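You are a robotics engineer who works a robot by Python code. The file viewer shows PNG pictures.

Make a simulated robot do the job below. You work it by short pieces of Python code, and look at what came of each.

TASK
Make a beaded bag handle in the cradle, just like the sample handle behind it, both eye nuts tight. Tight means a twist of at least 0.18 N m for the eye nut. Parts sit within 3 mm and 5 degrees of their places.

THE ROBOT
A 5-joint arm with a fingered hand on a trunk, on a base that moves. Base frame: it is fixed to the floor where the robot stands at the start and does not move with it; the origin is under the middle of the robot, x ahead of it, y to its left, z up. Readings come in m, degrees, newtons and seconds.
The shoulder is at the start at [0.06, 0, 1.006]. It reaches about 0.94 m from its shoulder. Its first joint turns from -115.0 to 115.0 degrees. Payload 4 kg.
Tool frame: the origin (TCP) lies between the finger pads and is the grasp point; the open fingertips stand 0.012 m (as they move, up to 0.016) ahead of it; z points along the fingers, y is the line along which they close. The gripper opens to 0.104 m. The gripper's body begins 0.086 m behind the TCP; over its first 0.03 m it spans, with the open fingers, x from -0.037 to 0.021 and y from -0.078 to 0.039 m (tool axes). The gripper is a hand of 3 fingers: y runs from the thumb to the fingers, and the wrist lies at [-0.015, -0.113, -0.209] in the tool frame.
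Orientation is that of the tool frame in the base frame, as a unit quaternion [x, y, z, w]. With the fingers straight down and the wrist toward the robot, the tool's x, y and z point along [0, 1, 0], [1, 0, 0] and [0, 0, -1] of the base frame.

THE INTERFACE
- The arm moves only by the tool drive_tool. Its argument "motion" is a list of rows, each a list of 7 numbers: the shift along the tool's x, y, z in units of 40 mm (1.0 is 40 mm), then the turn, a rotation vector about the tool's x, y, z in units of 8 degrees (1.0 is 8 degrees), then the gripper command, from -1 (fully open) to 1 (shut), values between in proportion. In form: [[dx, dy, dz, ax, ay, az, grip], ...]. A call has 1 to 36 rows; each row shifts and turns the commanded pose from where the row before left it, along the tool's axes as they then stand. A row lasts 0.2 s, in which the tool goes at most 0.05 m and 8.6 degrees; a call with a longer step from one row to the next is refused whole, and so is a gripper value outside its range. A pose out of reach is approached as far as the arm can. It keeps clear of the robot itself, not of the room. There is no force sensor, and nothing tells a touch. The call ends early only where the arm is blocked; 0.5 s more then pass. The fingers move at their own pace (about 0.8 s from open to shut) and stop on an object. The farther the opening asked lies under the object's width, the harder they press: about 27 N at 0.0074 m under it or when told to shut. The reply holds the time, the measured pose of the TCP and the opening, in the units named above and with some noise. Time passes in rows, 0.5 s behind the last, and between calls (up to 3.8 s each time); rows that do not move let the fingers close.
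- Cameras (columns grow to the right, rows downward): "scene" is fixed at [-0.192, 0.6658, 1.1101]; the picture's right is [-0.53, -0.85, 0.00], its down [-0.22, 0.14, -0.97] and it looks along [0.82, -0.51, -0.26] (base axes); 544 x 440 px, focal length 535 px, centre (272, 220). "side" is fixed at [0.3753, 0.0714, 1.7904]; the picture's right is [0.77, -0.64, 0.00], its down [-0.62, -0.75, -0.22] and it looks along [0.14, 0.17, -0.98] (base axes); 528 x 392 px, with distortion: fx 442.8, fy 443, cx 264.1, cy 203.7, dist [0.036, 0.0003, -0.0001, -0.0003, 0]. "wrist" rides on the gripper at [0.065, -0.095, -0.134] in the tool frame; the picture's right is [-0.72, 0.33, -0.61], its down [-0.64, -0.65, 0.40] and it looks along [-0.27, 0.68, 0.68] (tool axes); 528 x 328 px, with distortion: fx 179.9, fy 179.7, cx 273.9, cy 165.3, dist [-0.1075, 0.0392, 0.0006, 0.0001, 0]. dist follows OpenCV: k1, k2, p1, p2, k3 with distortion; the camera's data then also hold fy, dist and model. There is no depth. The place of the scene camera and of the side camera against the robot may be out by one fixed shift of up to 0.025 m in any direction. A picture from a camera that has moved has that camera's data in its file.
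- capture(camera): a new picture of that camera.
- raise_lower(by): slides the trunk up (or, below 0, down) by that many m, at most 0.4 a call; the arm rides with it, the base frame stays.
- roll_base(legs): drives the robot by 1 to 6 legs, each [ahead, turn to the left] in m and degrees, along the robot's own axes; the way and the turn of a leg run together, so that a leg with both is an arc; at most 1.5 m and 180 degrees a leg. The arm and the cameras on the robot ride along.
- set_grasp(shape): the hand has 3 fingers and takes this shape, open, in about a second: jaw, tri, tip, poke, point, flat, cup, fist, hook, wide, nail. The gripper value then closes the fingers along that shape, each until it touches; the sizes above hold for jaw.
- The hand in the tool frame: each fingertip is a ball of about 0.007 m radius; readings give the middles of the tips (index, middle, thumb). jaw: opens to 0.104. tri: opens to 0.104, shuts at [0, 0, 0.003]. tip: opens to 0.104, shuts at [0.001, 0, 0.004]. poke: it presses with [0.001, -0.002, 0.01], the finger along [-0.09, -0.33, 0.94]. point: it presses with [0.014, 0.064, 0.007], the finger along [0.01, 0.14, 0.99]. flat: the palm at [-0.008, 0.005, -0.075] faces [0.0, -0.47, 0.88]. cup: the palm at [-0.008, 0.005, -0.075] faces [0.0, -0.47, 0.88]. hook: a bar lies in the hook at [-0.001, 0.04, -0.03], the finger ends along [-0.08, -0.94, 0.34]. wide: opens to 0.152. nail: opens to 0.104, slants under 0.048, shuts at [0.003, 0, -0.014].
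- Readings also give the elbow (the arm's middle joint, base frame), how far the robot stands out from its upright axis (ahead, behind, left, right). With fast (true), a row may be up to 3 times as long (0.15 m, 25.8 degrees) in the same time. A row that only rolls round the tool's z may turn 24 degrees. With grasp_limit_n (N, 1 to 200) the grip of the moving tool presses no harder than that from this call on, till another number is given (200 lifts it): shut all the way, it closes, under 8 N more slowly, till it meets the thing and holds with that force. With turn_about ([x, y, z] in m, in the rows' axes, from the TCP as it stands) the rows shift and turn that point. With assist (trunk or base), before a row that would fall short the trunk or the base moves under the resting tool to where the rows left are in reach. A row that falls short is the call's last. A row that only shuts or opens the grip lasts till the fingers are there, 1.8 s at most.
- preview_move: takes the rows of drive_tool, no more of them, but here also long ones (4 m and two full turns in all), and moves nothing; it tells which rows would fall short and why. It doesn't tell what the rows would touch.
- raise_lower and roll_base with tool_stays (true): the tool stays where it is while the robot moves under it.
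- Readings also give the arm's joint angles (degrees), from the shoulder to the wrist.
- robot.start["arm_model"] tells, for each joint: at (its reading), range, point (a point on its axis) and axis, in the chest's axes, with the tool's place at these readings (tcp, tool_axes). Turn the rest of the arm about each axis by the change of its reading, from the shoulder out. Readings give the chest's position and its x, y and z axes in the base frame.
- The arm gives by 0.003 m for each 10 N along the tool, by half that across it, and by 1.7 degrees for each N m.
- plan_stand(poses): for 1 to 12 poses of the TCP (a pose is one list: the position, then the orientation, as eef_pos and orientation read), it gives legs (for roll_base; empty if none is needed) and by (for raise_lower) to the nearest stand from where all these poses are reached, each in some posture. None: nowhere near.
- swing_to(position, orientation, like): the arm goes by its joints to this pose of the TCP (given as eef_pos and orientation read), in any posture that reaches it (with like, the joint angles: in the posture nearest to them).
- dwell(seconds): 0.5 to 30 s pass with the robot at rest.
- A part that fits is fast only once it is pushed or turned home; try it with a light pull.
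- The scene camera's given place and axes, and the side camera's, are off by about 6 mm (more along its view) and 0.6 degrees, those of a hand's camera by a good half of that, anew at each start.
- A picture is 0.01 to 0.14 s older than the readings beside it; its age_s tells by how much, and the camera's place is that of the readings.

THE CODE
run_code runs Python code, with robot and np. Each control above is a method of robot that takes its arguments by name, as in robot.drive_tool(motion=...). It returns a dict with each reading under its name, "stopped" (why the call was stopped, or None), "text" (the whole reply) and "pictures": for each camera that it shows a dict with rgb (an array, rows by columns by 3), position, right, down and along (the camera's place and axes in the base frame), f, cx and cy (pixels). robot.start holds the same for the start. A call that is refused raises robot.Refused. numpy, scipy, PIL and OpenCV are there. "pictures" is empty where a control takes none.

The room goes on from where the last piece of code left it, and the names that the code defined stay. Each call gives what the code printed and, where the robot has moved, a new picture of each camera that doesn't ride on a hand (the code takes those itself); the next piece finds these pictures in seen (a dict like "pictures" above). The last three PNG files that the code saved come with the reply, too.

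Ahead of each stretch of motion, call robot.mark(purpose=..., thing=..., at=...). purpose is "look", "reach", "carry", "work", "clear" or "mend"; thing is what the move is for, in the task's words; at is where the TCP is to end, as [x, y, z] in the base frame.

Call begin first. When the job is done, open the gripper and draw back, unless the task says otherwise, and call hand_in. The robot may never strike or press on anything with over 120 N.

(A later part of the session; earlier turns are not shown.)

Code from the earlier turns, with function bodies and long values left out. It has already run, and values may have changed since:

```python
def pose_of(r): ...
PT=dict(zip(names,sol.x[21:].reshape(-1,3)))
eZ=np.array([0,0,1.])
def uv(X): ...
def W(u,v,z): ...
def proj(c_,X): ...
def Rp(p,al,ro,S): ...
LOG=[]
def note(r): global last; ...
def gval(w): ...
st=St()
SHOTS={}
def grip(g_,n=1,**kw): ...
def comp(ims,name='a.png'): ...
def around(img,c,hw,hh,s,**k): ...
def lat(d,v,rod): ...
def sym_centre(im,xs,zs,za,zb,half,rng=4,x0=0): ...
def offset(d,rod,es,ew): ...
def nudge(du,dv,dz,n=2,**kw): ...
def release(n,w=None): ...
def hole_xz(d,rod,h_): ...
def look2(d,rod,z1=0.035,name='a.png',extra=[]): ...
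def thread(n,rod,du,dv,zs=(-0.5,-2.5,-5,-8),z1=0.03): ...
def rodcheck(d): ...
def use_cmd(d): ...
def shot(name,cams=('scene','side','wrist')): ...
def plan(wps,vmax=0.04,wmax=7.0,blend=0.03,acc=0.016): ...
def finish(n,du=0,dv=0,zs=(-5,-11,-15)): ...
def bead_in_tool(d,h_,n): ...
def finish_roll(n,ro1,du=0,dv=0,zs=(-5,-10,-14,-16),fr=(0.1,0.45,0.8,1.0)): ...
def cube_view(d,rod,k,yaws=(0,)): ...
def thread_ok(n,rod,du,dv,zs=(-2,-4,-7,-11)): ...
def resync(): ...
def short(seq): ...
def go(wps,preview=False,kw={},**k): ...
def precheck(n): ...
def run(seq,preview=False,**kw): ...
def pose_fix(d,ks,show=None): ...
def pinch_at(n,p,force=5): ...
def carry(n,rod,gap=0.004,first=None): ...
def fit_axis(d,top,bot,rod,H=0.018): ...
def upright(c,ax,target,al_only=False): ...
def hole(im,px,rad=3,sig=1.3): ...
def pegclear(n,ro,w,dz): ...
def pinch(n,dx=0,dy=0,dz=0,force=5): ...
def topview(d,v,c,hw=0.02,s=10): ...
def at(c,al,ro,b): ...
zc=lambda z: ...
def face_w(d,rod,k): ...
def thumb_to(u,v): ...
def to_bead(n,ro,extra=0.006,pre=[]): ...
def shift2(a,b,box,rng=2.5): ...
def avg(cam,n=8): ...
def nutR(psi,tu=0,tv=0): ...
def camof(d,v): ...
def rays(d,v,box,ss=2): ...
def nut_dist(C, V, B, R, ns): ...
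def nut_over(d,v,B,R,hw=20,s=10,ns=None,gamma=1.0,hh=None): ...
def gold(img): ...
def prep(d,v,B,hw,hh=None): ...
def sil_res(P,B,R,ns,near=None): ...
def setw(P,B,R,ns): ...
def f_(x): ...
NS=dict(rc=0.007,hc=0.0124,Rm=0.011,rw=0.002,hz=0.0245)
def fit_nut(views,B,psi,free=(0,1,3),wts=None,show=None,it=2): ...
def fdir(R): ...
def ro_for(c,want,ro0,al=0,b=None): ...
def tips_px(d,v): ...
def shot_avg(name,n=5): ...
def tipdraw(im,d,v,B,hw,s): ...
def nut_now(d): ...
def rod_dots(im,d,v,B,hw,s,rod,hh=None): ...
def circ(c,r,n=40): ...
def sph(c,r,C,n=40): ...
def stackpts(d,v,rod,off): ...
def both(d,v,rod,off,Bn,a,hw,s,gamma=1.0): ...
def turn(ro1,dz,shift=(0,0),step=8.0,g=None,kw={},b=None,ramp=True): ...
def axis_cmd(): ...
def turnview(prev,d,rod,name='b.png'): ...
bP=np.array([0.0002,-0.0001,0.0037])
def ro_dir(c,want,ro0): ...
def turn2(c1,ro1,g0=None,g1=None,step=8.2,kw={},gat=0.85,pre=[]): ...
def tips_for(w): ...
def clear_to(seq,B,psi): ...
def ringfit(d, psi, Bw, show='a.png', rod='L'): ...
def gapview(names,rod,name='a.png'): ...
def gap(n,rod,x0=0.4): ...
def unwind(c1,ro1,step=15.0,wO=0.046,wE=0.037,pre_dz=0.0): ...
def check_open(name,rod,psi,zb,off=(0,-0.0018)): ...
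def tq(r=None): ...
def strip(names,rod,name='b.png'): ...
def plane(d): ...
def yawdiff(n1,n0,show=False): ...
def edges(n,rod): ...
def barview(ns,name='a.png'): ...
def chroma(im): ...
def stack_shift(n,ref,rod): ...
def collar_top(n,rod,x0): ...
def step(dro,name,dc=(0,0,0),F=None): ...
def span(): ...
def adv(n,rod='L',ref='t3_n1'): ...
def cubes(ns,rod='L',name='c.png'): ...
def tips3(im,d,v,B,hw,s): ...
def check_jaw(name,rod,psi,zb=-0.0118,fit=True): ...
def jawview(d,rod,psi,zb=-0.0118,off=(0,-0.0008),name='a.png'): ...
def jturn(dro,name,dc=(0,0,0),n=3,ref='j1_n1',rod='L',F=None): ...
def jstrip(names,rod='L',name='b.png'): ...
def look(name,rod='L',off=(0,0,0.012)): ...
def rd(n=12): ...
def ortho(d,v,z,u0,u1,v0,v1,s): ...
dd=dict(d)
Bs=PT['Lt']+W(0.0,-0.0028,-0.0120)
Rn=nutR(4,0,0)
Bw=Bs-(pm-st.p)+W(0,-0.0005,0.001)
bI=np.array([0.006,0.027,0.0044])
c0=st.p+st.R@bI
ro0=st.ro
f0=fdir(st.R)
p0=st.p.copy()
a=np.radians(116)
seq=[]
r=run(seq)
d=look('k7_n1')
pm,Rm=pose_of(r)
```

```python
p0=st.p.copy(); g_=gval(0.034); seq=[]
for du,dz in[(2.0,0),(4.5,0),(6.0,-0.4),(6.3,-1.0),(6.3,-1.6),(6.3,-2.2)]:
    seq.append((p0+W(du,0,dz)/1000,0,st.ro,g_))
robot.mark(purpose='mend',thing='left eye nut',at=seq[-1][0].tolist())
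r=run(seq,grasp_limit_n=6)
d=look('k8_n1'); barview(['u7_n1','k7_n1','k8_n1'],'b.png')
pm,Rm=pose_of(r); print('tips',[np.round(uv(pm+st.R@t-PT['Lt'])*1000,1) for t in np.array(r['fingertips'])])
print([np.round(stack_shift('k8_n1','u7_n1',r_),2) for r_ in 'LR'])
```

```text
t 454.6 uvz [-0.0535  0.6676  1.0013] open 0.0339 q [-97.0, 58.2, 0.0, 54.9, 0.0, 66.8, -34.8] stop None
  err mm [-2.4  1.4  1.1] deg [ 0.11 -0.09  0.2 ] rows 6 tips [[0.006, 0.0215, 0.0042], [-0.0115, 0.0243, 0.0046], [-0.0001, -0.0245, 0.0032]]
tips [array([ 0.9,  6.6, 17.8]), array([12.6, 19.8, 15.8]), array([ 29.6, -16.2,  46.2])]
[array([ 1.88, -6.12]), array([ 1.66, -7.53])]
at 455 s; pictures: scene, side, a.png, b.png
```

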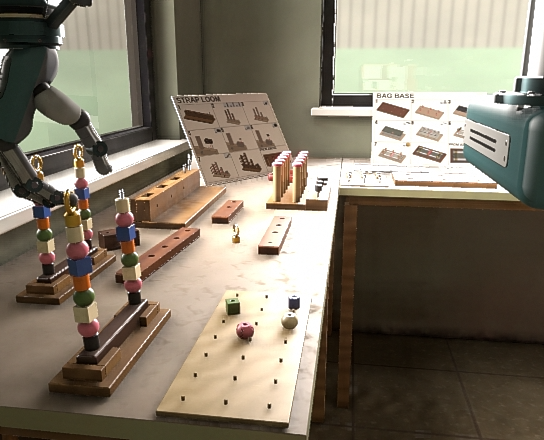

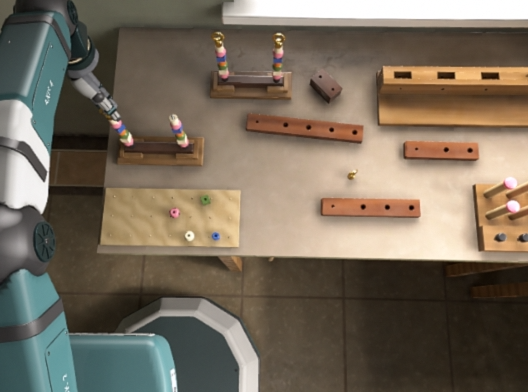

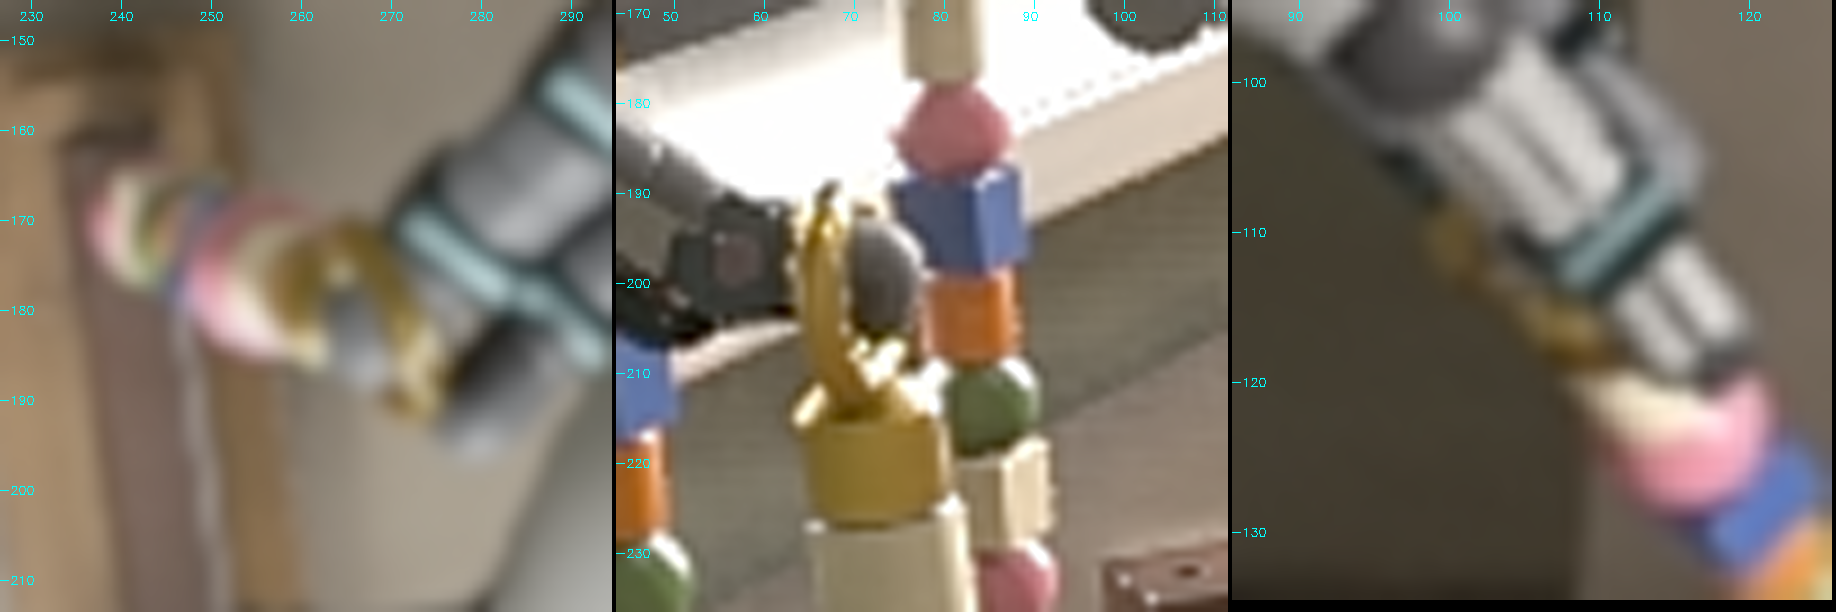

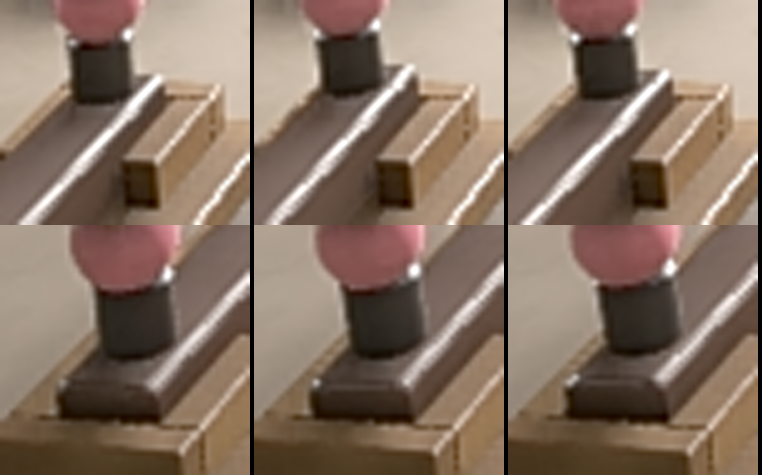

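```python
bI=np.array([0.006,0.023,0.004]); c0=st.p+st.R@bI; ro0=st.ro; f0=fdir(st.R); seq=[]; print(f0)
w_=np.array([0.5,0.8]+[1]*10+[0.8,0.4]); X_=np.cumsum(w_)/w_.sum()
for x in X_:
    c=c0+W(-4.0*min(1,x*1.6),5.5*x,1.0*min(1,x*2))/1000; ro=ro_for(c,f0-60*x,ro0,0,bI); seq.append((at(c,0,ro,bI),0,ro,st.g))
print(short(seq),[round(s[2],1) for s in seq])
robot.mark(purpose='mend',thing='left eye nut',at=seq[-1][0].tolist())
r=run(seq)
d=look('k9_n1'); barview(['u7_n1','k8_n1','k9_n1'],'b.png')
pm,Rm=pose_of(r); print('tips',[np.round(uv(pm+st.R@t-PT['Lt'])*1000,1) for t in np.array(r['fingertips'])])
print([np.round(stack_shift('k9_n1','u7_n1',r_),2) for r_ in 'LR']); cubes(['u7_n1','k6_n1','k9_n1'],'L')
```

```text
131.97720849296286
None [np.float64(-32.5), np.float64(-28.8), np.float64(-24.2), np.float64(-19.5), np.float64(-14.9), np.float64(-10.2), np.float64(-5.5), np.float64(-0.8), np.float64(3.9), np.float64(8.5), np.float64(13.2), np.float64(17.9), np.float64(21.7), np.float64(23.6)]
t 458.0 uvz [-0.0695  0.6636  1.001 ] open 0.0333 q [-95.2, 55.3, 0.0, 60.5, 0.0, 64.3, 23.7] stop None
  err mm [-0.   1.1 -0.2] deg [-0.09 -0.05 -0.18] rows 14 tips [[0.0058, 0.0243, 0.0056], [-0.0115, 0.0243, 0.0046], [-0.0001, -0.0245, 0.0032]]
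tips [array([-1.4, 12.9, 14.7]), array([15.2,  8.1, 15.5]), array([ -7.4, -24.6,  45.9])]
[array([0.13, 1.27]), array([0.37, 0.77])]
at 458 s; pictures: scene, side, a.png, b.png, c.png
```

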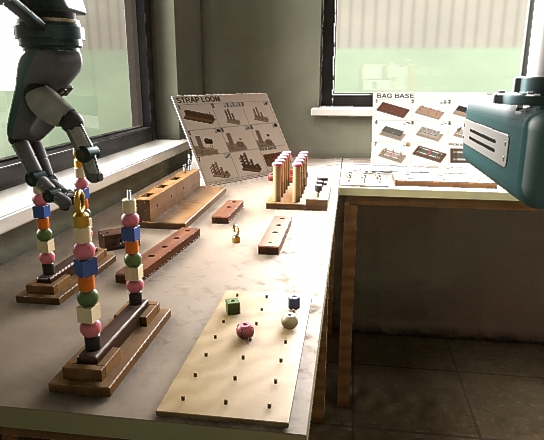

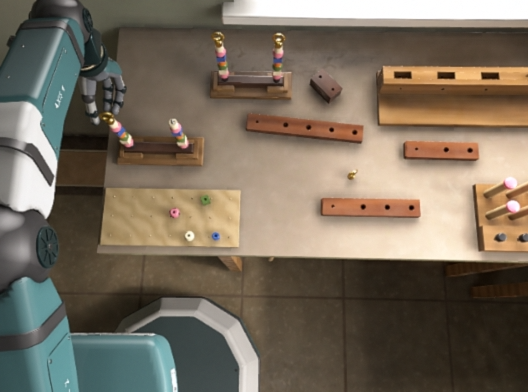

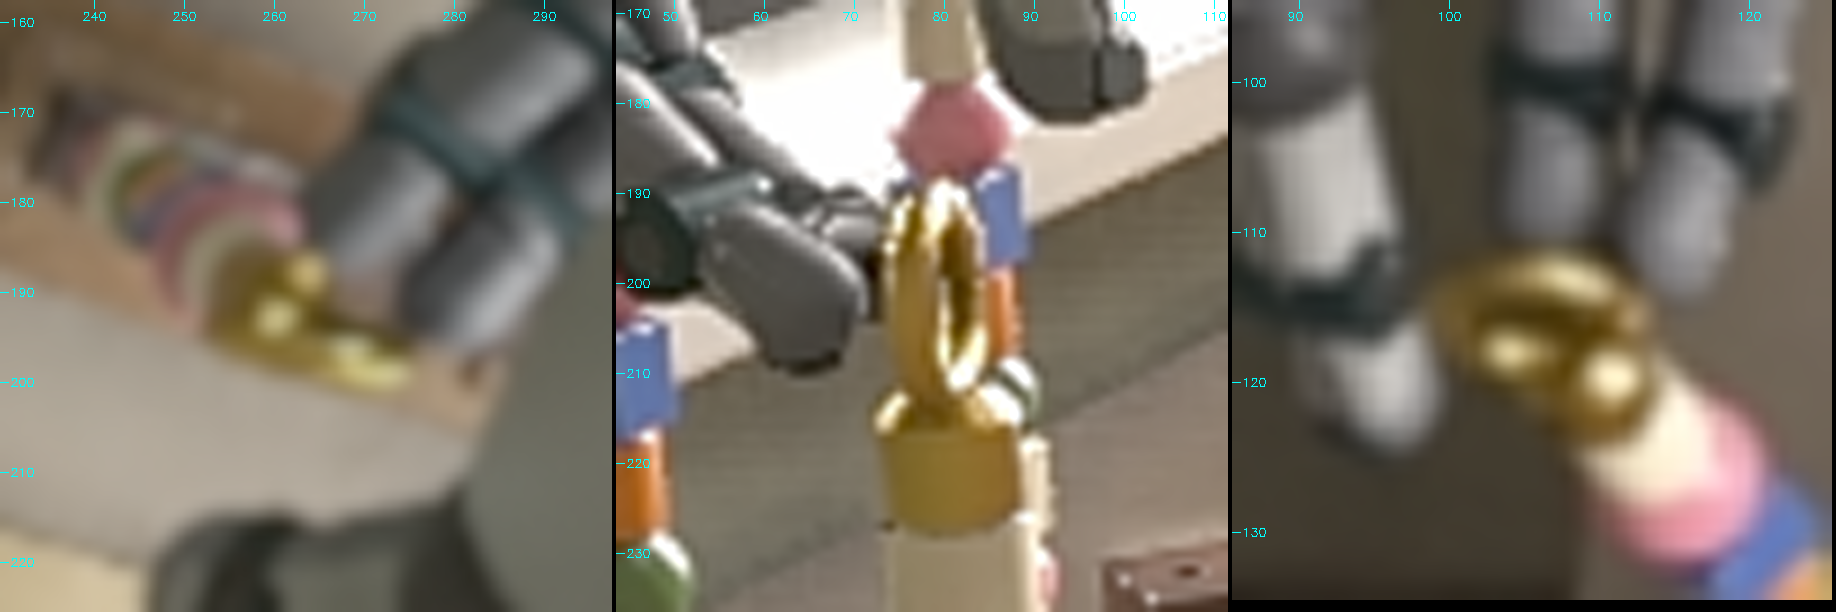

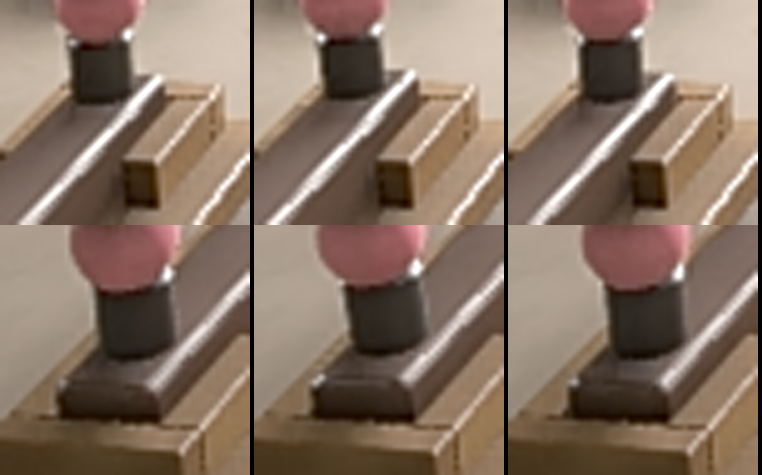

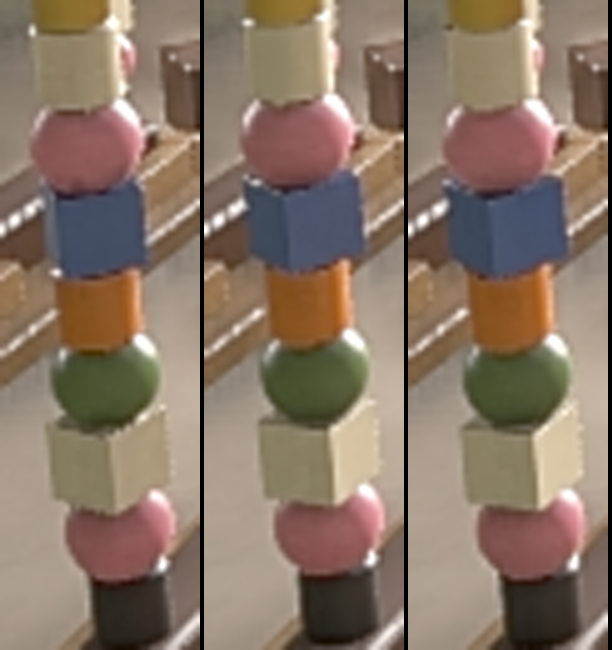

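```python
d=SHOTS['k9_n1']
Bs=PT['Lt']+W(0,-0.0015,-0.0118)
Bf,a=fit_nut([(d,'scene',22),(d,'side',12)],Bs,5,free=(0,1,3))
Bw,aw=fit_nut([(d,'wrist',24)],Bs+W(0,-0.001,0.001),5)
print(np.round(uv(Bf-PT['Lt'])*1000,1),np.round(uv(Bw-PT['Lt'])*1000,1))
comp([nut_over(d,'wrist',Bw,nutR(*aw),26,10,gamma=0.7),nut_over(d,'scene',Bf,nutR(*a),26,10,gamma=0.7),nut_over(d,'side',Bf,nutR(*a),13,20,gamma=0.7)],'a.png')
for L in LOG:
    if 241<L['t']<300: print(L['t'],L['shape'],L['opening'],L['fingertips'][0],L['fingertips'][2],L['joint angles'][6])
```

```text
nut [-0.0685  0.6659  0.9554] yaw,tilt [10.6  0.   0. ] mse 0.529
nut [-0.0665  0.6637  0.9564] yaw,tilt [5.3 0.  0. ] mse 0.256
[  0.2  -1.9 -11.8] [  2.2  -4.1 -10.8]
241.7 tip 0.0364 [0.0006, 0.0249, 0.0036] [0.0005, -0.0259, 0.0024] -118.9
242.8 tip 0.0364 [0.0006, 0.0249, 0.0036] [0.0005, -0.0259, 0.0024] -119.0
243.9 tip 0.0214 [-0.0002, 0.0161, 0.0045] [0.0004, -0.0193, 0.0037] -119.0
245.4 tip 0.021 [-0.0002, 0.0161, 0.0045] [0.0004, -0.0193, 0.0037] -119.0
249.8 tip 0.0187 [-0.0002, 0.0161, 0.0045] [0.0004, -0.0193, 0.0037] -168.2
250.7 tip 0.0187 [-0.0002, 0.0161, 0.0045] [0.0004, -0.0193, 0.0037] -168.1
251.8 tip 0.0187 [-0.0002, 0.0161, 0.0045] [0.0004, -0.0193, 0.0037] -168.0
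252.4 tip 0.0189 [-0.0002, 0.0161, 0.0045] [0.0004, -0.0193, 0.0037] -168.1
255.2 tip 0.0189 [-0.0002, 0.0161, 0.0045] [0.0004, -0.0193, 0.0037] -88.0
258.5 tip 0.0199 [-0.0001, 0.0144, 0.0042] [0.0001, -0.0182, 0.0023] 11.8
261.8 tip 0.0375 [-0.0005, 0.0249, 0.0041] [0.0006, -0.026, 0.0029] -55.8
263.1 tip 0.0198 [-0.0001, 0.013, 0.0035] [-0.0012, -0.0136, 0.002] -55.7
266.8 tip 0.0119 [0.0006, 0.0142, 0.0048] [0.0002, -0.0156, 0.0029] 54.3
268.6 tip 0.0119 [0.001, 0.0143, 0.0032] [0.0009, -0.0152, 0.0023] 54.3
270.7 tip 0.0318 [-0.0003, 0.0254, 0.0039] [-0.0001, -0.0253, 0.003] 19.4
272.2 tip 0.0179 [-0.0003, 0.0142, 0.0038] [0.0002, -0.0171, 0.003] 19.5
274.6 tip 0.0178 [-0.0003, 0.0142, 0.0038] [0.0002, -0.0171, 0.003] 79.3
277.7 tip 0.0175 [-0.0003, 0.0142, 0.0038] [0.0002, -0.0171, 0.003] 167.9
278.4 tip 0.0175 [-0.0003, 0.0142, 0.0038] [0.0, -0.0158, 0.0019] 167.8
285.3 tip 0.0357 [-0.0003, 0.0253, 0.0041] [-0.0004, -0.0261, 0.0041] -169.9
286.6 tip 0.0177 [0.0008, 0.0135, 0.0047] [-0.0007, -0.0176, 0.0031] -170.0
291.8 tip 0.0178 [0.0011, 0.0141, 0.0036] [0.0022, -0.017, 0.0021] 0.1
296.9 tip 0.018 [0.0011, 0.0127, 0.0042] [-0.0002, -0.0171, 0.002] 169.2
at 458 s; pictures: a.png
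```

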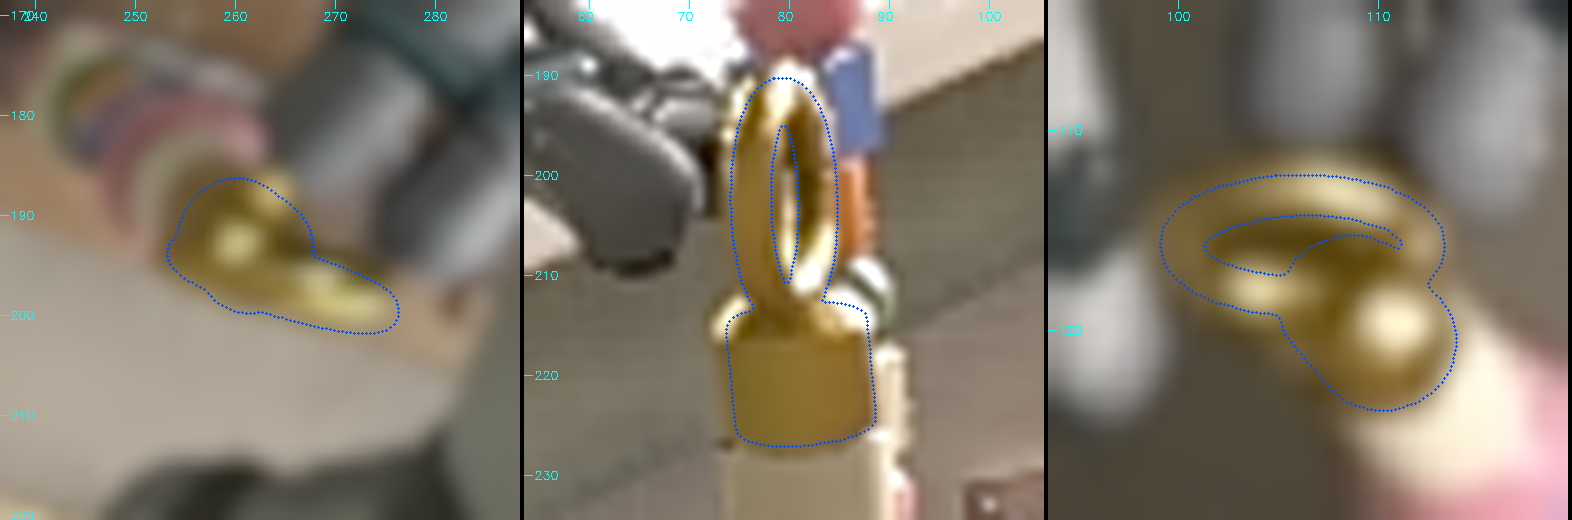

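```python
def nutclear(X,B,psi):
    x=nutR(psi).T@(X-B); dr=np.hypot(np.hypot(x[0],x[2]-NS['hz'])-NS['Rm'],x[1])-NS['rw']
    a=np.hypot(x[0],x[1])-NS['rc']; b=x[2]-NS['hc']; return (min(dr,np.hypot(max(a,0),max(b,0)))-0.007)*1000
BL=PT['Lt']+W(0.0002,-0.0019,-0.0118)
cT=BL+eZ*NS['hz']+W(0.0005,-0.0014,0.002)      # commanded grasp point
roT=ro_dir(cT,16,80); pT=at(cT,0,roT,bP); RT=Rp(pT,0,roT,st.S); pH=pT-RT[:,2]*0.030+eZ*0.004
wps=[(st.p+W(0,0.004,0.016),0,st.ro+4,st.g,0.008),(pH,0,roT,st.g)]
seq=plan(wps,vmax=0.04,wmax=7.5,acc=0.016)
for p_,al,ro,g_ in seq:
    R_=Rp(p_,al,ro,st.S); print(round(ro,1),np.round(uv(p_-BL)*1000,1),[round(nutclear(p_+R_@t,BL,8),1) for t in np.array(last['fingertips'])])
print(short(seq),roT)
```

```text
25.2 [-1.1 -1.8 52.3] [np.float64(6.5), np.float64(2.3), np.float64(27.8)]
29.7 [-0.2  0.8 61.6] [np.float64(9.9), np.float64(8.6), np.float64(34.2)]
37.0 [ 2.9  1.2 60.9] [np.float64(9.8), np.float64(9.9), np.float64(32.8)]
44.4 [ 6.   1.7 60.3] [np.float64(10.3), np.float64(11.8), np.float64(31.3)]
51.7 [ 9.   2.2 59.6] [np.float64(11.4), np.float64(14.0), np.float64(29.7)]
59.1 [12.1  2.7 59. ] [np.float64(13.1), np.float64(16.3), np.float64(28.2)]
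66.4 [15.2  3.2 58.4] [np.float64(15.4), np.float64(18.6), np.float64(26.8)]
72.9 [17.9  3.7 57.8] [np.float64(17.7), np.float64(20.6), np.float64(25.8)]
76.4 [19.4  3.9 57.5] [np.float64(19.0), np.float64(21.6), np.float64(25.3)]
77.9 [20.   4.  57.4] [np.float64(19.6), np.float64(22.0), np.float64(25.1)]
78.2 [20.1  4.  57.4] [np.float64(19.7), np.float64(22.1), np.float64(25.1)]
None 78.2477150624465
at 458 s; pictures: scene, side
```

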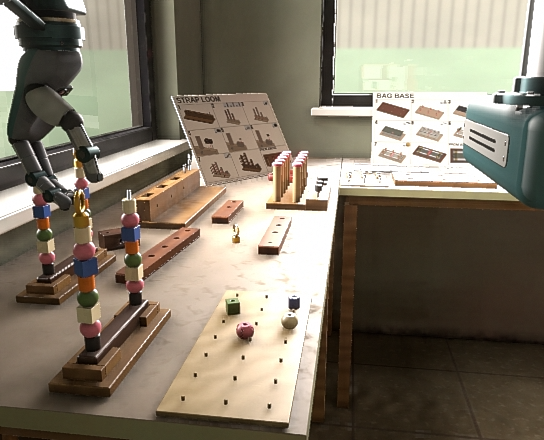

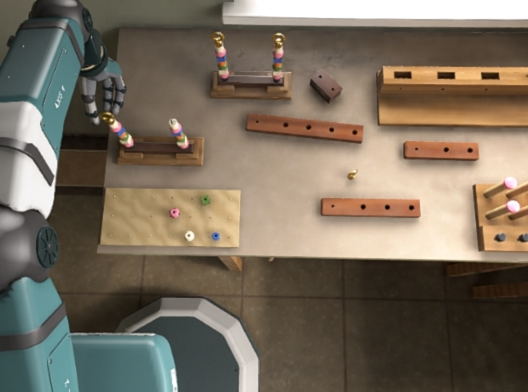

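```python
wps=[(st.p+W(0,0.006,0.016),0,st.ro+3,st.g,0.008),(pH,0,roT,st.g)]
robot.mark(purpose='reach',thing='left eye nut',at=pT.tolist())
r=go(wps,vmax=0.04,wmax=7.5,acc=0.016,kw=dict(grasp_limit_n=27))
r=robot.set_grasp(shape='tip'); note(r); st.g=-1.0
seq=[(pH+(pT-pH)*x,0,roT,gval(0.038)) for x in (0.15,0.45,0.75,0.93,1.0)]
r=run(seq)
d,Bf,psi=check_open('q0_n1','L',8,-0.0118,off=(0.001,-0.003))
```

```text
t 460.4 uvz [-0.0482  0.67    1.0107] open 0.0333 q [-92.3, 48.8, 0.0, 70.8, 0.0, 60.5, 78.1] stop None
  err mm [ 0.1  0.1 -2.1] deg [-0.12 -0.16  0.13] rows 11 tips [[0.0058, 0.0243, 0.0056], [-0.0115, 0.0243, 0.0046], [-0.0001, -0.0245, 0.0032]]
t 461.3 uvz [-0.0487  0.6698  1.0106] open 0.0924 q [-92.3, 48.8, 0.0, 70.8, 0.0, 60.5, 78.1] stop None
t 462.9 uvz [-0.0673  0.666   0.9832] open 0.0363 q [-94.0, 50.4, 0.0, 72.7, 0.0, 56.7, 78.4] stop None
  err mm [-1.6  1.  -1.6] deg [ 0.26  0.11 -0.09] rows 5 tips [[0.001, 0.0227, 0.0033], [-0.0085, -0.0043, -0.0467], [0.001, -0.0249, 0.0024]]
nut [-0.0665  0.6636  0.9559] yaw,tilt [11.7  0.   0. ] mse 0.451
lead 4.3 ring centre in tool [-1.1  1.7  4.2] axis [  2.1  -4.2 -11.3] gap (np.float64(-13.95), np.float64(-31.75), np.float64(17.8))
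at 463 s; pictures: scene, side, a.png
```

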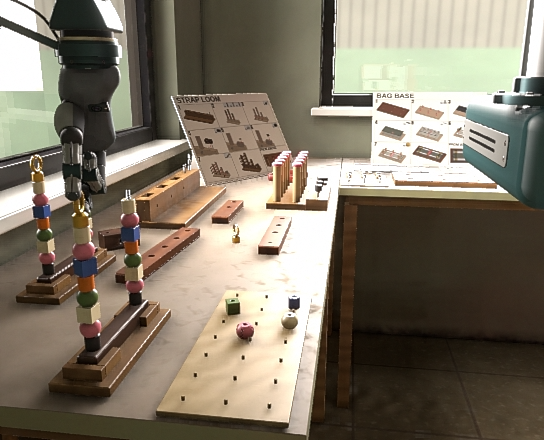

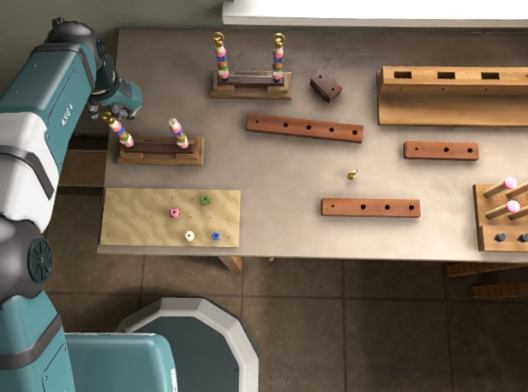

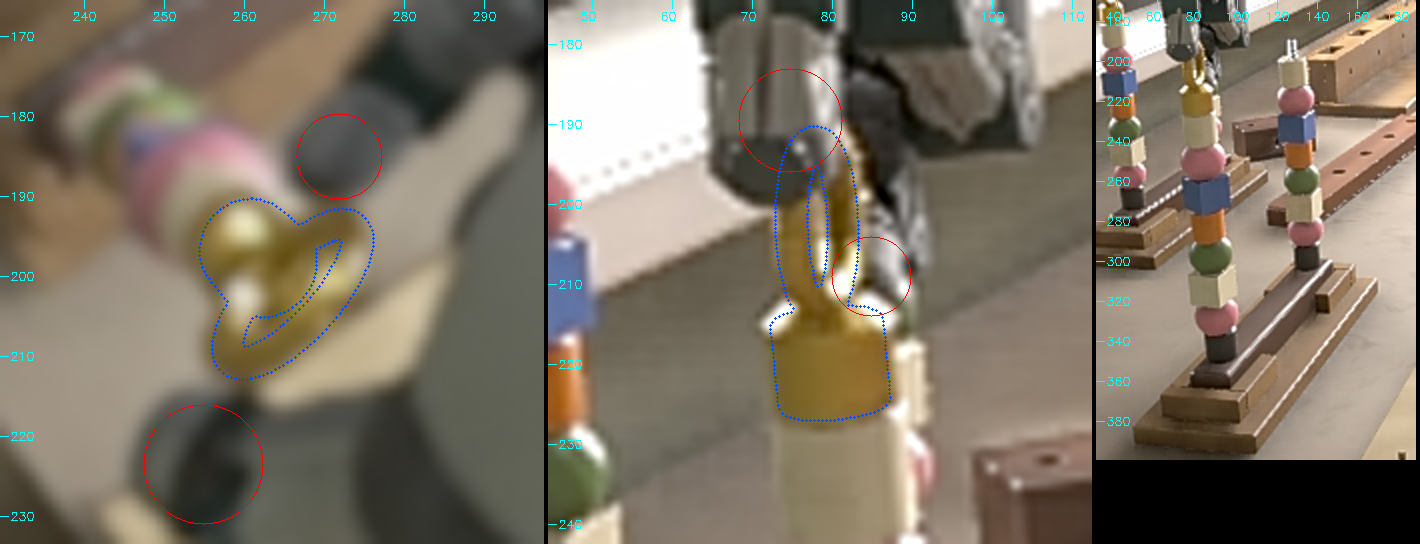

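```python
robot.mark(purpose='work',thing='left eye nut',at=st.p.tolist())
r=grip(1.0,grasp_limit_n=6); print('span',span())
def ringyaw(n,rod,psi,zb=-0.0118):
    d=SHOTS[n]; Bw=PT[rod+'t']+W(0.001,-0.003,zb+0.0005); Bf,a=fit_nut([(d,'wrist',24)],Bw,psi); R=d['cmd'][1]
    print(n,'ring yaw %.1f lead %.1f'%(a[0],(fdir(R)-a[0]+90)%180-90),'centre in tool',np.round(R.T@(Bf+eZ*NS['hz']-d['cmd'][0])*1000,1)); return Bf,a[0]
d=shot_avg('q1_n1'); Bf,psi=ringyaw('q1_n1','L',10)
if span()>29:
    prev,d,ye=step(20,'q2_n1',F=14); Bf,psi=ringyaw('q2_n1','L',-10); print(yawdiff('q2_n1','q0_n1'))
    strip(['q0_n1','q1_n1','q2_n1'],'L'); cubes(['q0_n1','q2_n1'],'L')
comp([tipdraw(nut_over(d,'wrist',Bf,nutR(psi),34,9,gamma=0.7),d,'wrist',Bf,34,9),around(d['scene'],proj('scene',BL+eZ*0.02)[0],34,34,9,gamma=0.7)],'a.png')
```

```text
t 464.4 uvz [-0.0673  0.666   0.9836] open 0.0214 q [-94.0, 50.4, 0.0, 72.7, 0.0, 56.6, 78.4] stop None
  err mm [-1.6  1.  -1.2] tips [[0.0, 0.0172, 0.0035], [-0.0086, -0.0026, -0.0508], [0.0002, -0.019, 0.0027]]
span 36.199999999999996
nut [-0.0665  0.6652  0.9559] yaw,tilt [-13.5   0.    0. ] mse 0.38
q1_n1 ring yaw -13.5 lead 29.5 centre in tool [0.4 2.  4. ]
t 465.8 uvz [-0.0666  0.6646  0.9834] open 0.0215 q [-94.5, 48.2, 0.0, 76.8, 0.0, 54.9, 98.4] stop None
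  err mm [-1.   0.4 -1.4] deg [ 0.14 -0.01 -0.04] rows 5 tips [[0.0017, 0.0152, 0.0032], [-0.0084, -0.0024, -0.0596], [-0.0016, -0.0184, 0.0015]]
  yaw lag -0.04  q5 lag -0.15  span 33.6  tips x 1.7 -1.6  fingers dir -3.5
nut [-0.0674  0.6718  0.9559] yaw,tilt [-18.1   0.    0. ] mse 0.505
q2_n1 ring yaw -18.1 lead 14.5 centre in tool [7.5 0.9 4.8]
yaw -0.10 tilt [-0.04 -0.16] shift [-1.2 -0.6  1.4] n 41 med 0.53
at 466 s; pictures: scene, side, b.png, c.png, a.png
```

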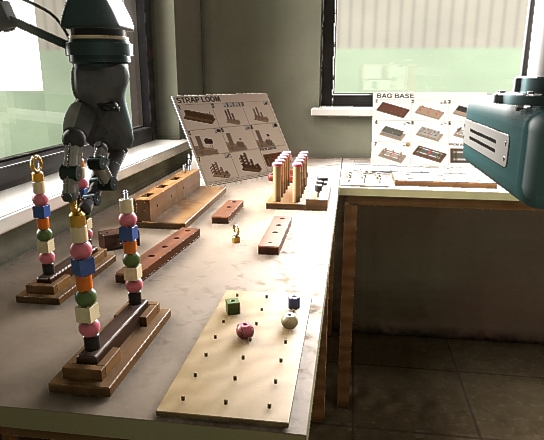

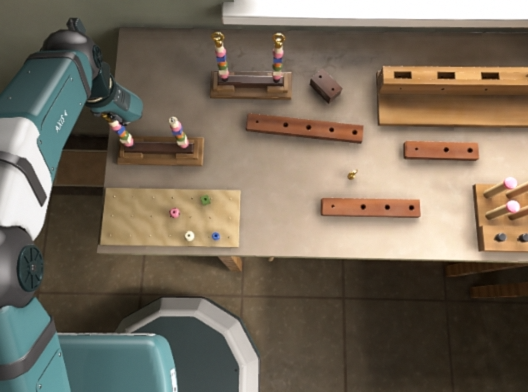

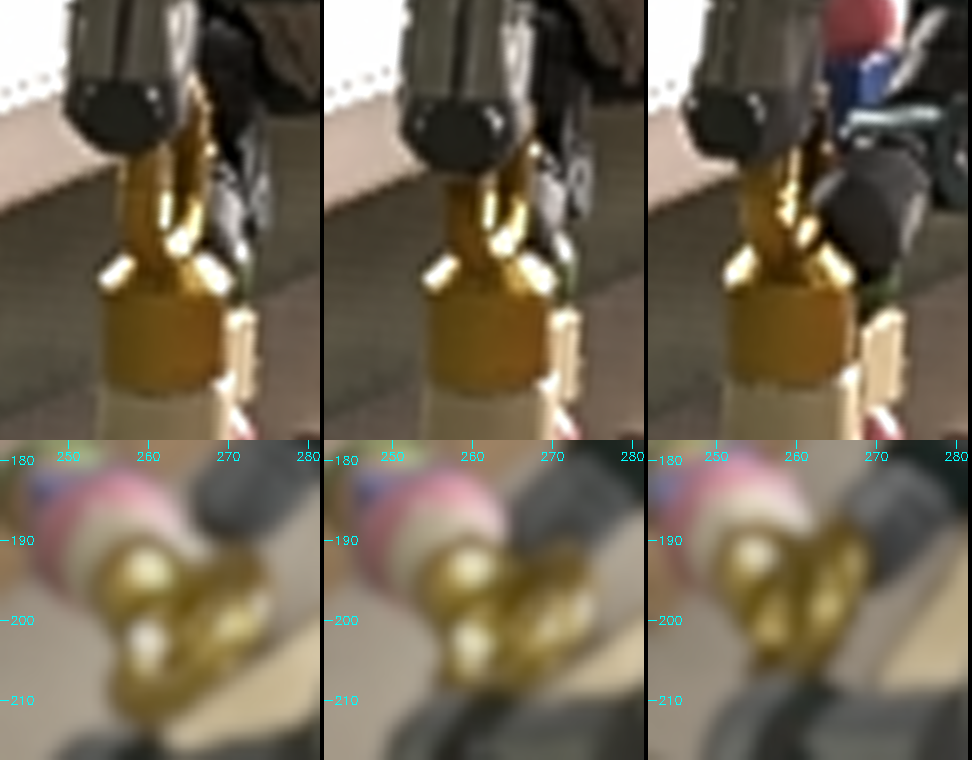

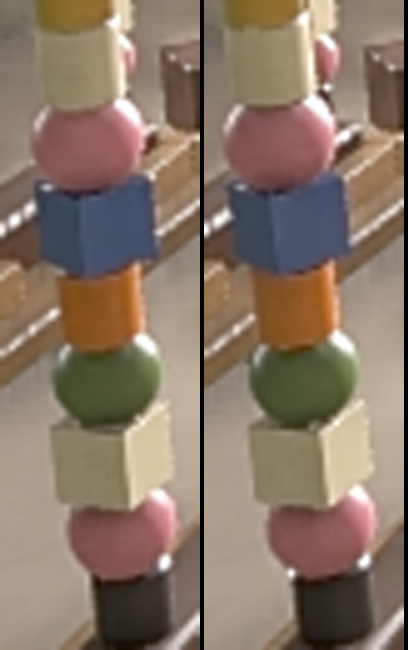

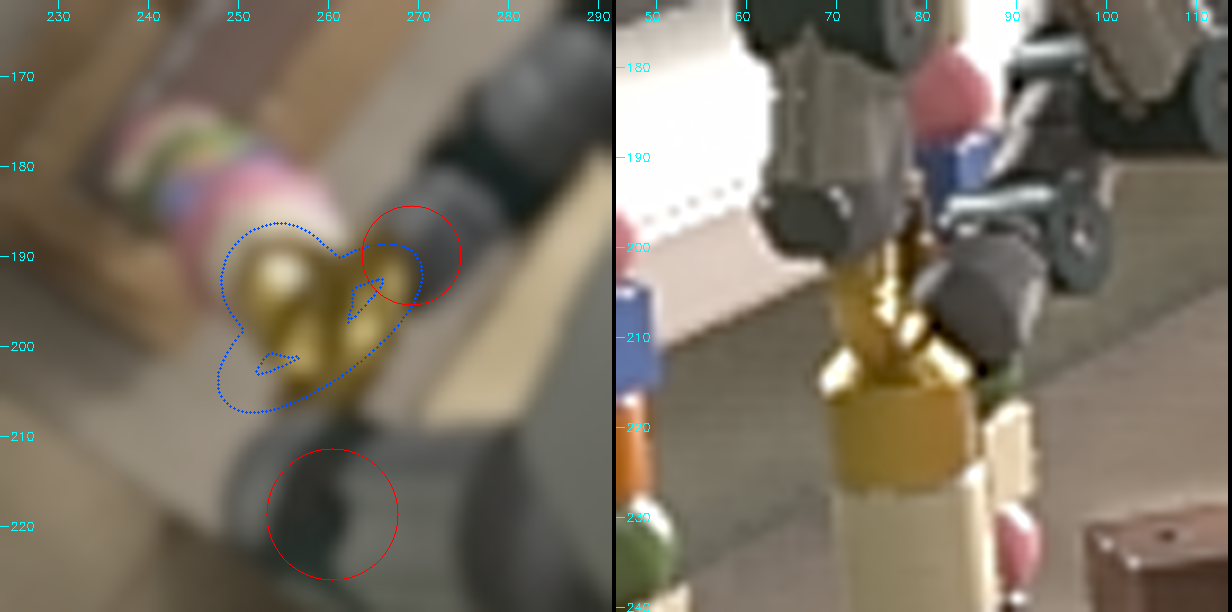

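```python
bD=np.array([-0.0105,-0.0003,0.0035])
def poseD(B,fd,ro0,h=-0.0077,fwd=0.0015,off=(0,-0.001)):
    c=B+eZ*(NS['hz']+h)+W(np.cos(np.radians(fd)),np.sin(np.radians(fd)),0)*fwd+W(off[0],off[1],0)
    ro=ro_for(c,fd,ro0,0,bD); return at(c,0,ro,bD),ro
pD,roD=poseD(BL,75,20); RD=Rp(pD,0,roD,st.S); pDH=pD+eZ*0.042
print(roD,np.round(uv(pD-BL)*1000,1))
gO=gval(0.042)
robot.mark(purpose='clear',thing='left eye nut',at=pDH.tolist())
r=grip(gO)
wps=[(st.p-st.R[:,2]*0.020+eZ*0.006,0,st.ro,gO,0.008),(pDH,0,roD,gO)]
seq=plan(wps,vmax=0.04,wmax=7.8,acc=0.016)
T_=[np.array([0.0005,0.028,0.004]),np.array([0.0003,-0.028,0.003])]
for p_,al,ro,g_ in seq:
    R_=Rp(p_,al,ro,st.S); print(round(ro,1),np.round(uv(p_-BL)*1000,1),[round(nutclear(p_+R_@t,BL,12),1) for t in T_])
print(short(seq))
d=look('q3_n1'); print([np.round(stack_shift('q3_n1','u7_n1',r_),2) for r_ in 'LR'])
Bf,a=fit_nut([(d,'wrist',24)],BL+W(0.001,-0.002,0.001),12)
```

```text
21.306170792921677 [-9.1  5.4 19.4]
t 467.3 uvz [-0.0664  0.6646  0.9836] open 0.0426 q [-94.4, 48.3, 0.0, 76.7, 0.0, 55.0, 98.4] stop None
  err mm [-0.8  0.4 -1.2] tips [[-0.0001, 0.0274, 0.0037], [-0.0089, -0.0039, -0.0481], [0.0, -0.0293, 0.0031]]
98.2 [ 8.1 -2.1 39.1] [np.float64(9.5), np.float64(13.2)]
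95.1 [13.8 -2.2 51.8] [np.float64(15.2), np.float64(23.0)]
87.5 [11.4 -1.4 52.8] [np.float64(12.5), np.float64(24.7)]
79.8 [ 9.1 -0.6 53.8] [np.float64(10.2), np.float64(26.5)]
72.1 [ 6.7  0.2 54.8] [np.float64(8.3), np.float64(28.3)]
64.4 [ 4.3  1.  55.8] [np.float64(7.2), np.float64(30.1)]
56.7 [ 1.9  1.8 56.8] [np.float64(7.2), np.float64(31.7)]
49.0 [-0.5  2.6 57.8] [np.float64(8.3), np.float64(33.2)]
41.3 [-2.9  3.4 58.8] [np.float64(10.2), np.float64(34.5)]
33.7 [-5.3  4.2 59.8] [np.float64(12.7), np.float64(35.6)]
26.9 [-7.4  4.9 60.7] [np.float64(15.0), np.float64(36.5)]
23.2 [-8.6  5.2 61.2] [np.float64(16.2), np.float64(36.9)]
21.7 [-9.   5.4 61.4] [np.float64(16.8), np.float64(37.0)]
21.3 [-9.1  5.4 61.4] [np.float64(16.9), np.float64(37.0)]
None
[array([0.29, 0.83]), array([0.4 , 0.29])]
nut [-0.0676  0.6656  0.9564] yaw,tilt [18.5  0.   0. ] mse 0.327
at 467 s; pictures: scene, side, a.png
```

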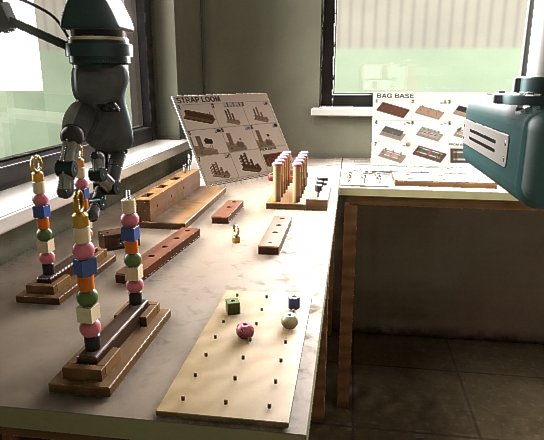

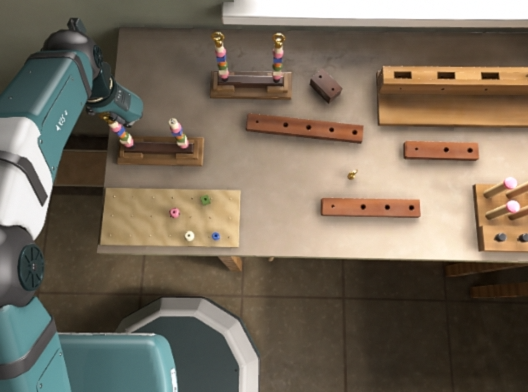

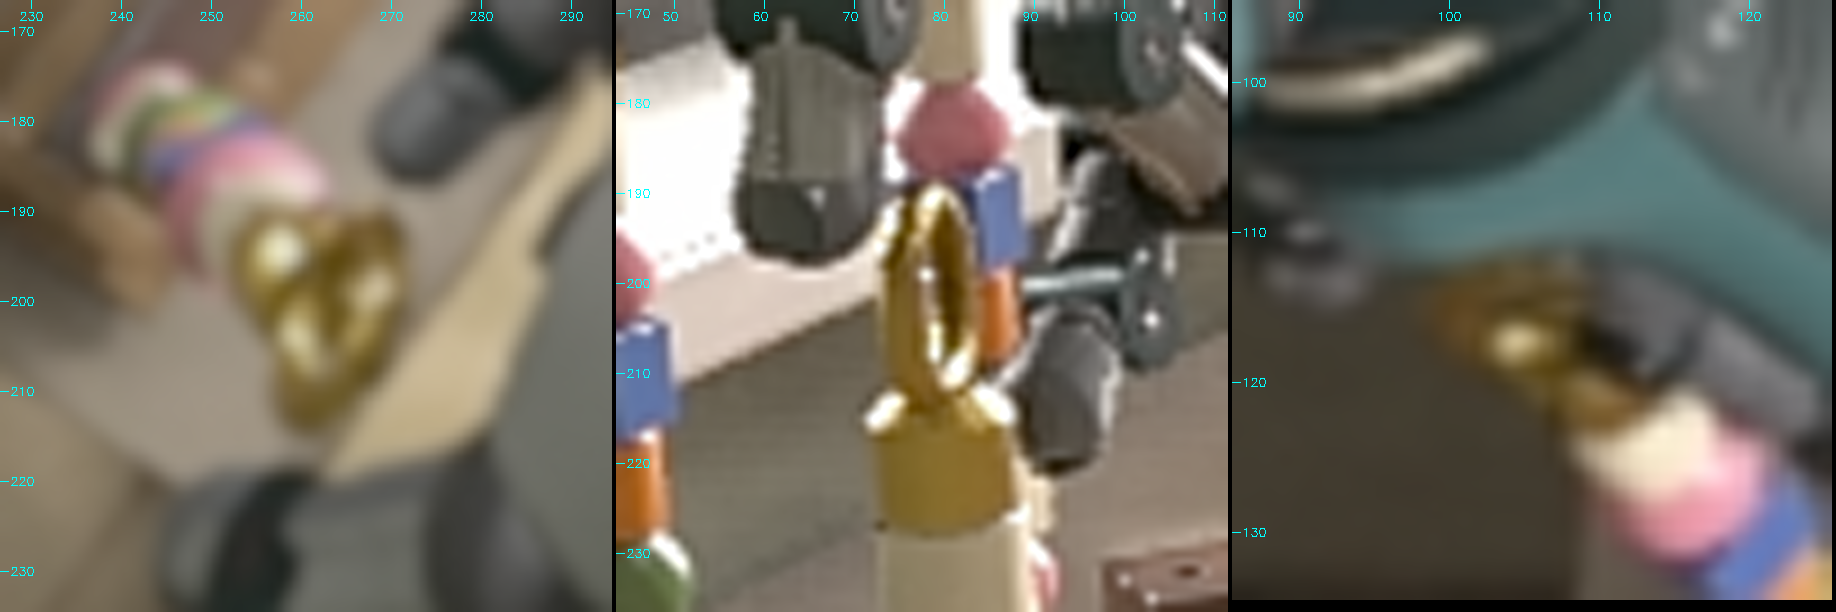

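```python
BL=PT['Lt']+W(0.0002,-0.0013,-0.0118)
pD,roD=poseD(BL,77,20); pDH=pD+eZ*0.042
wps=[(st.p-st.R[:,2]*0.020+eZ*0.006,0,st.ro,gO,0.008),(pDH,0,roD,gO)]
robot.mark(purpose='reach',thing='left eye nut',at=pD.tolist())
r=go(wps,vmax=0.04,wmax=7.8,acc=0.016,kw=dict(grasp_limit_n=27))
r=robot.set_grasp(shape='jaw'); note(r); st.g=-1.0
r=run([(pDH+(pD-pDH)*x,0,roD,gval(0.040)) for x in (0.12,0.4,0.7,0.9,0.98,1.0)])
def look3(name,B,psi,show=True):
    d=shot_avg(name,6); d['side']=(d['side'].astype(np.float32)+5*avg('side',5))/6
    pm,Rm=pose_of(last); dd=dict(d); dd['cmd']=(pm,st.R); Rn=nutR(psi); Bw=B-(pm-st.p)+W(0.0005,-0.001,0)
    T=np.array(last['fingertips']); print('tips in ring frame (s,n,h)',[np.round(Rn.T@(pm+st.R@t-B)*1000-[0,0,24.5],1).tolist() for t in T],'axis in tool (readings)',np.round(st.R.T@(B+eZ*0.016-pm)*1000,1))
    if show: comp([tips3(nut_over(d,'wrist',Bw,Rn,34,9,gamma=0.7),d,'wrist',Bw,34,9),tips3(nut_over(d,'scene',B,Rn,34,9,gamma=0.7),dd,'scene',B,34,9),tips3(nut_over(d,'side',B,Rn,20,15,gamma=0.8),dd,'side',B,20,15)],'a.png')
    return d
d=look3('q4_n1',BL,12)
Bf,a=fit_nut([(d,'wrist',24)],BL+W(0.001,-0.002,0.001),12); print('axis in tool (wrist camera)',np.round(st.R.T@(Bf+eZ*0.016-st.p)*1000,1))
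```

```text
t 470.7 uvz [-0.0799  0.672   1.0145] open 0.0428 q [-96.1, 57.0, 0.0, 54.8, 0.0, 68.2, 19.4] stop None
  err mm [-2.1  0.4 -2.4] deg [-0.03  0.01 -0.14] rows 15 tips [[-0.0001, 0.0274, 0.0037], [-0.0091, -0.0042, -0.0469], [0.0, -0.0293, 0.0031]]
t 471.6 uvz [-0.0798  0.672   1.0143] open 0.0923 q [-96.1, 57.0, 0.0, 54.8, 0.0, 68.2, 19.5] stop None
t 473.7 uvz [-0.0798  0.6711  0.9724] open 0.0397 q [-96.2, 60.1, 0.0, 56.1, 0.0, 63.9, 19.6] stop None
  err mm [-2.  -0.5 -2.5] deg [-0.16  0.08 -0.16] rows 6 tips [[0.0061, 0.0274, 0.0043], [-0.0106, 0.0271, 0.0046], [0.0003, -0.0273, 0.0037]]
tips in ring frame (s,n,h) [[-7.5, 26.9, -27.5], [7.4, 19.5, -27.5], [-20.6, -14.8, 5.9]] axis in tool (readings) [-12.1  -1.    1.9]
nut [-0.0731  0.6687  0.9564] yaw,tilt [22.2  0.   0. ] mse 0.426
axis in tool (wrist camera) [-5.3 -0.   3. ]
at 474 s; pictures: scene, side, a.png
```

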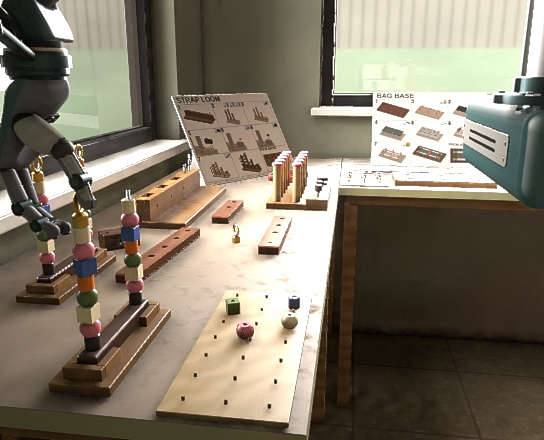

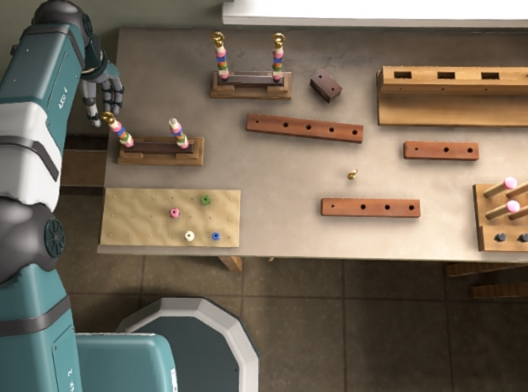

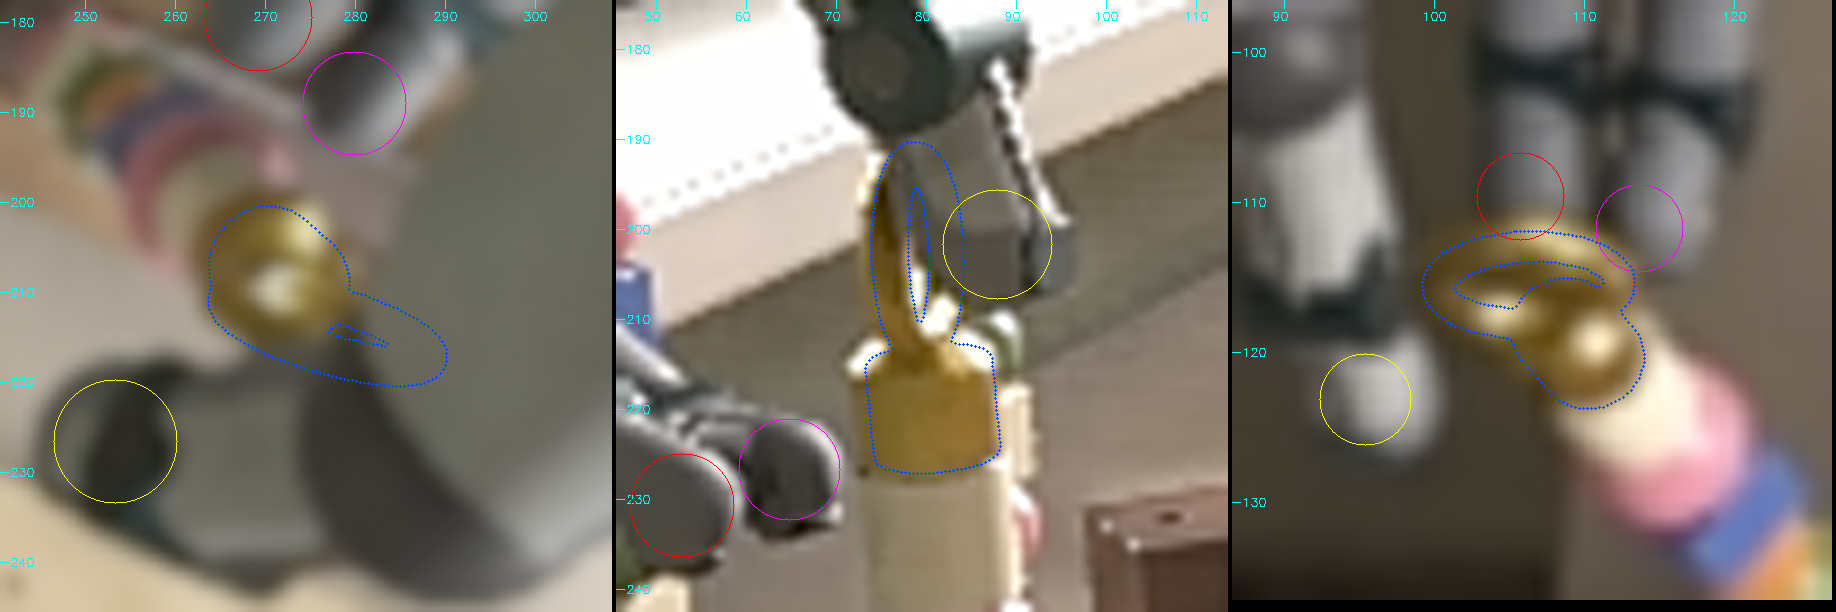

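```python
robot.mark(purpose='work',thing='left eye nut',at=(st.p+W(0.0015,0,0)).tolist())
p1=st.p+W(0.0015,0.0,0.0003)
r=run([(p1,0,st.ro,gval(0.034)),(p1,0,st.ro,1.0)],grasp_limit_n=6)
d=look3('q5_n1',BL,5); print([np.round(stack_shift('q5_n1','u7_n1',r_),2) for r_ in 'LR']); print(yawdiff('q5_n1','q4_n1'))
jstrip(['q4_n1','q5_n1']); cubes(['q4_n1','q5_n1'],'L')
```

```text
t 475.3 uvz [-0.0783  0.672   0.9732] open 0.0119 q [-96.1, 60.0, 0.0, 56.0, 0.0, 63.9, 19.5] stop None
  err mm [-2.   0.4 -2. ] deg [ 0.14 -0.07  0.06] rows 2 tips [[0.0064, 0.01, 0.0034], [-0.0113, 0.0155, 0.0031], [0.0005, -0.0153, 0.0045]]
tips in ring frame (s,n,h) [[-13.6, 14.0, -15.5], [4.6, 12.8, -18.6], [-14.5, -7.7, -1.1]] axis in tool (readings) [-10.9  -1.4   3.3]
[array([ 1.23, -3.73]), array([ 1.19, -3.88])]
yaw 0.15 tilt [-0.07 -0.08] shift [-1.7  0.8  0.6] n 61 med 0.23
at 489 s; pictures: scene, side, a.png, b.png, c.png
```

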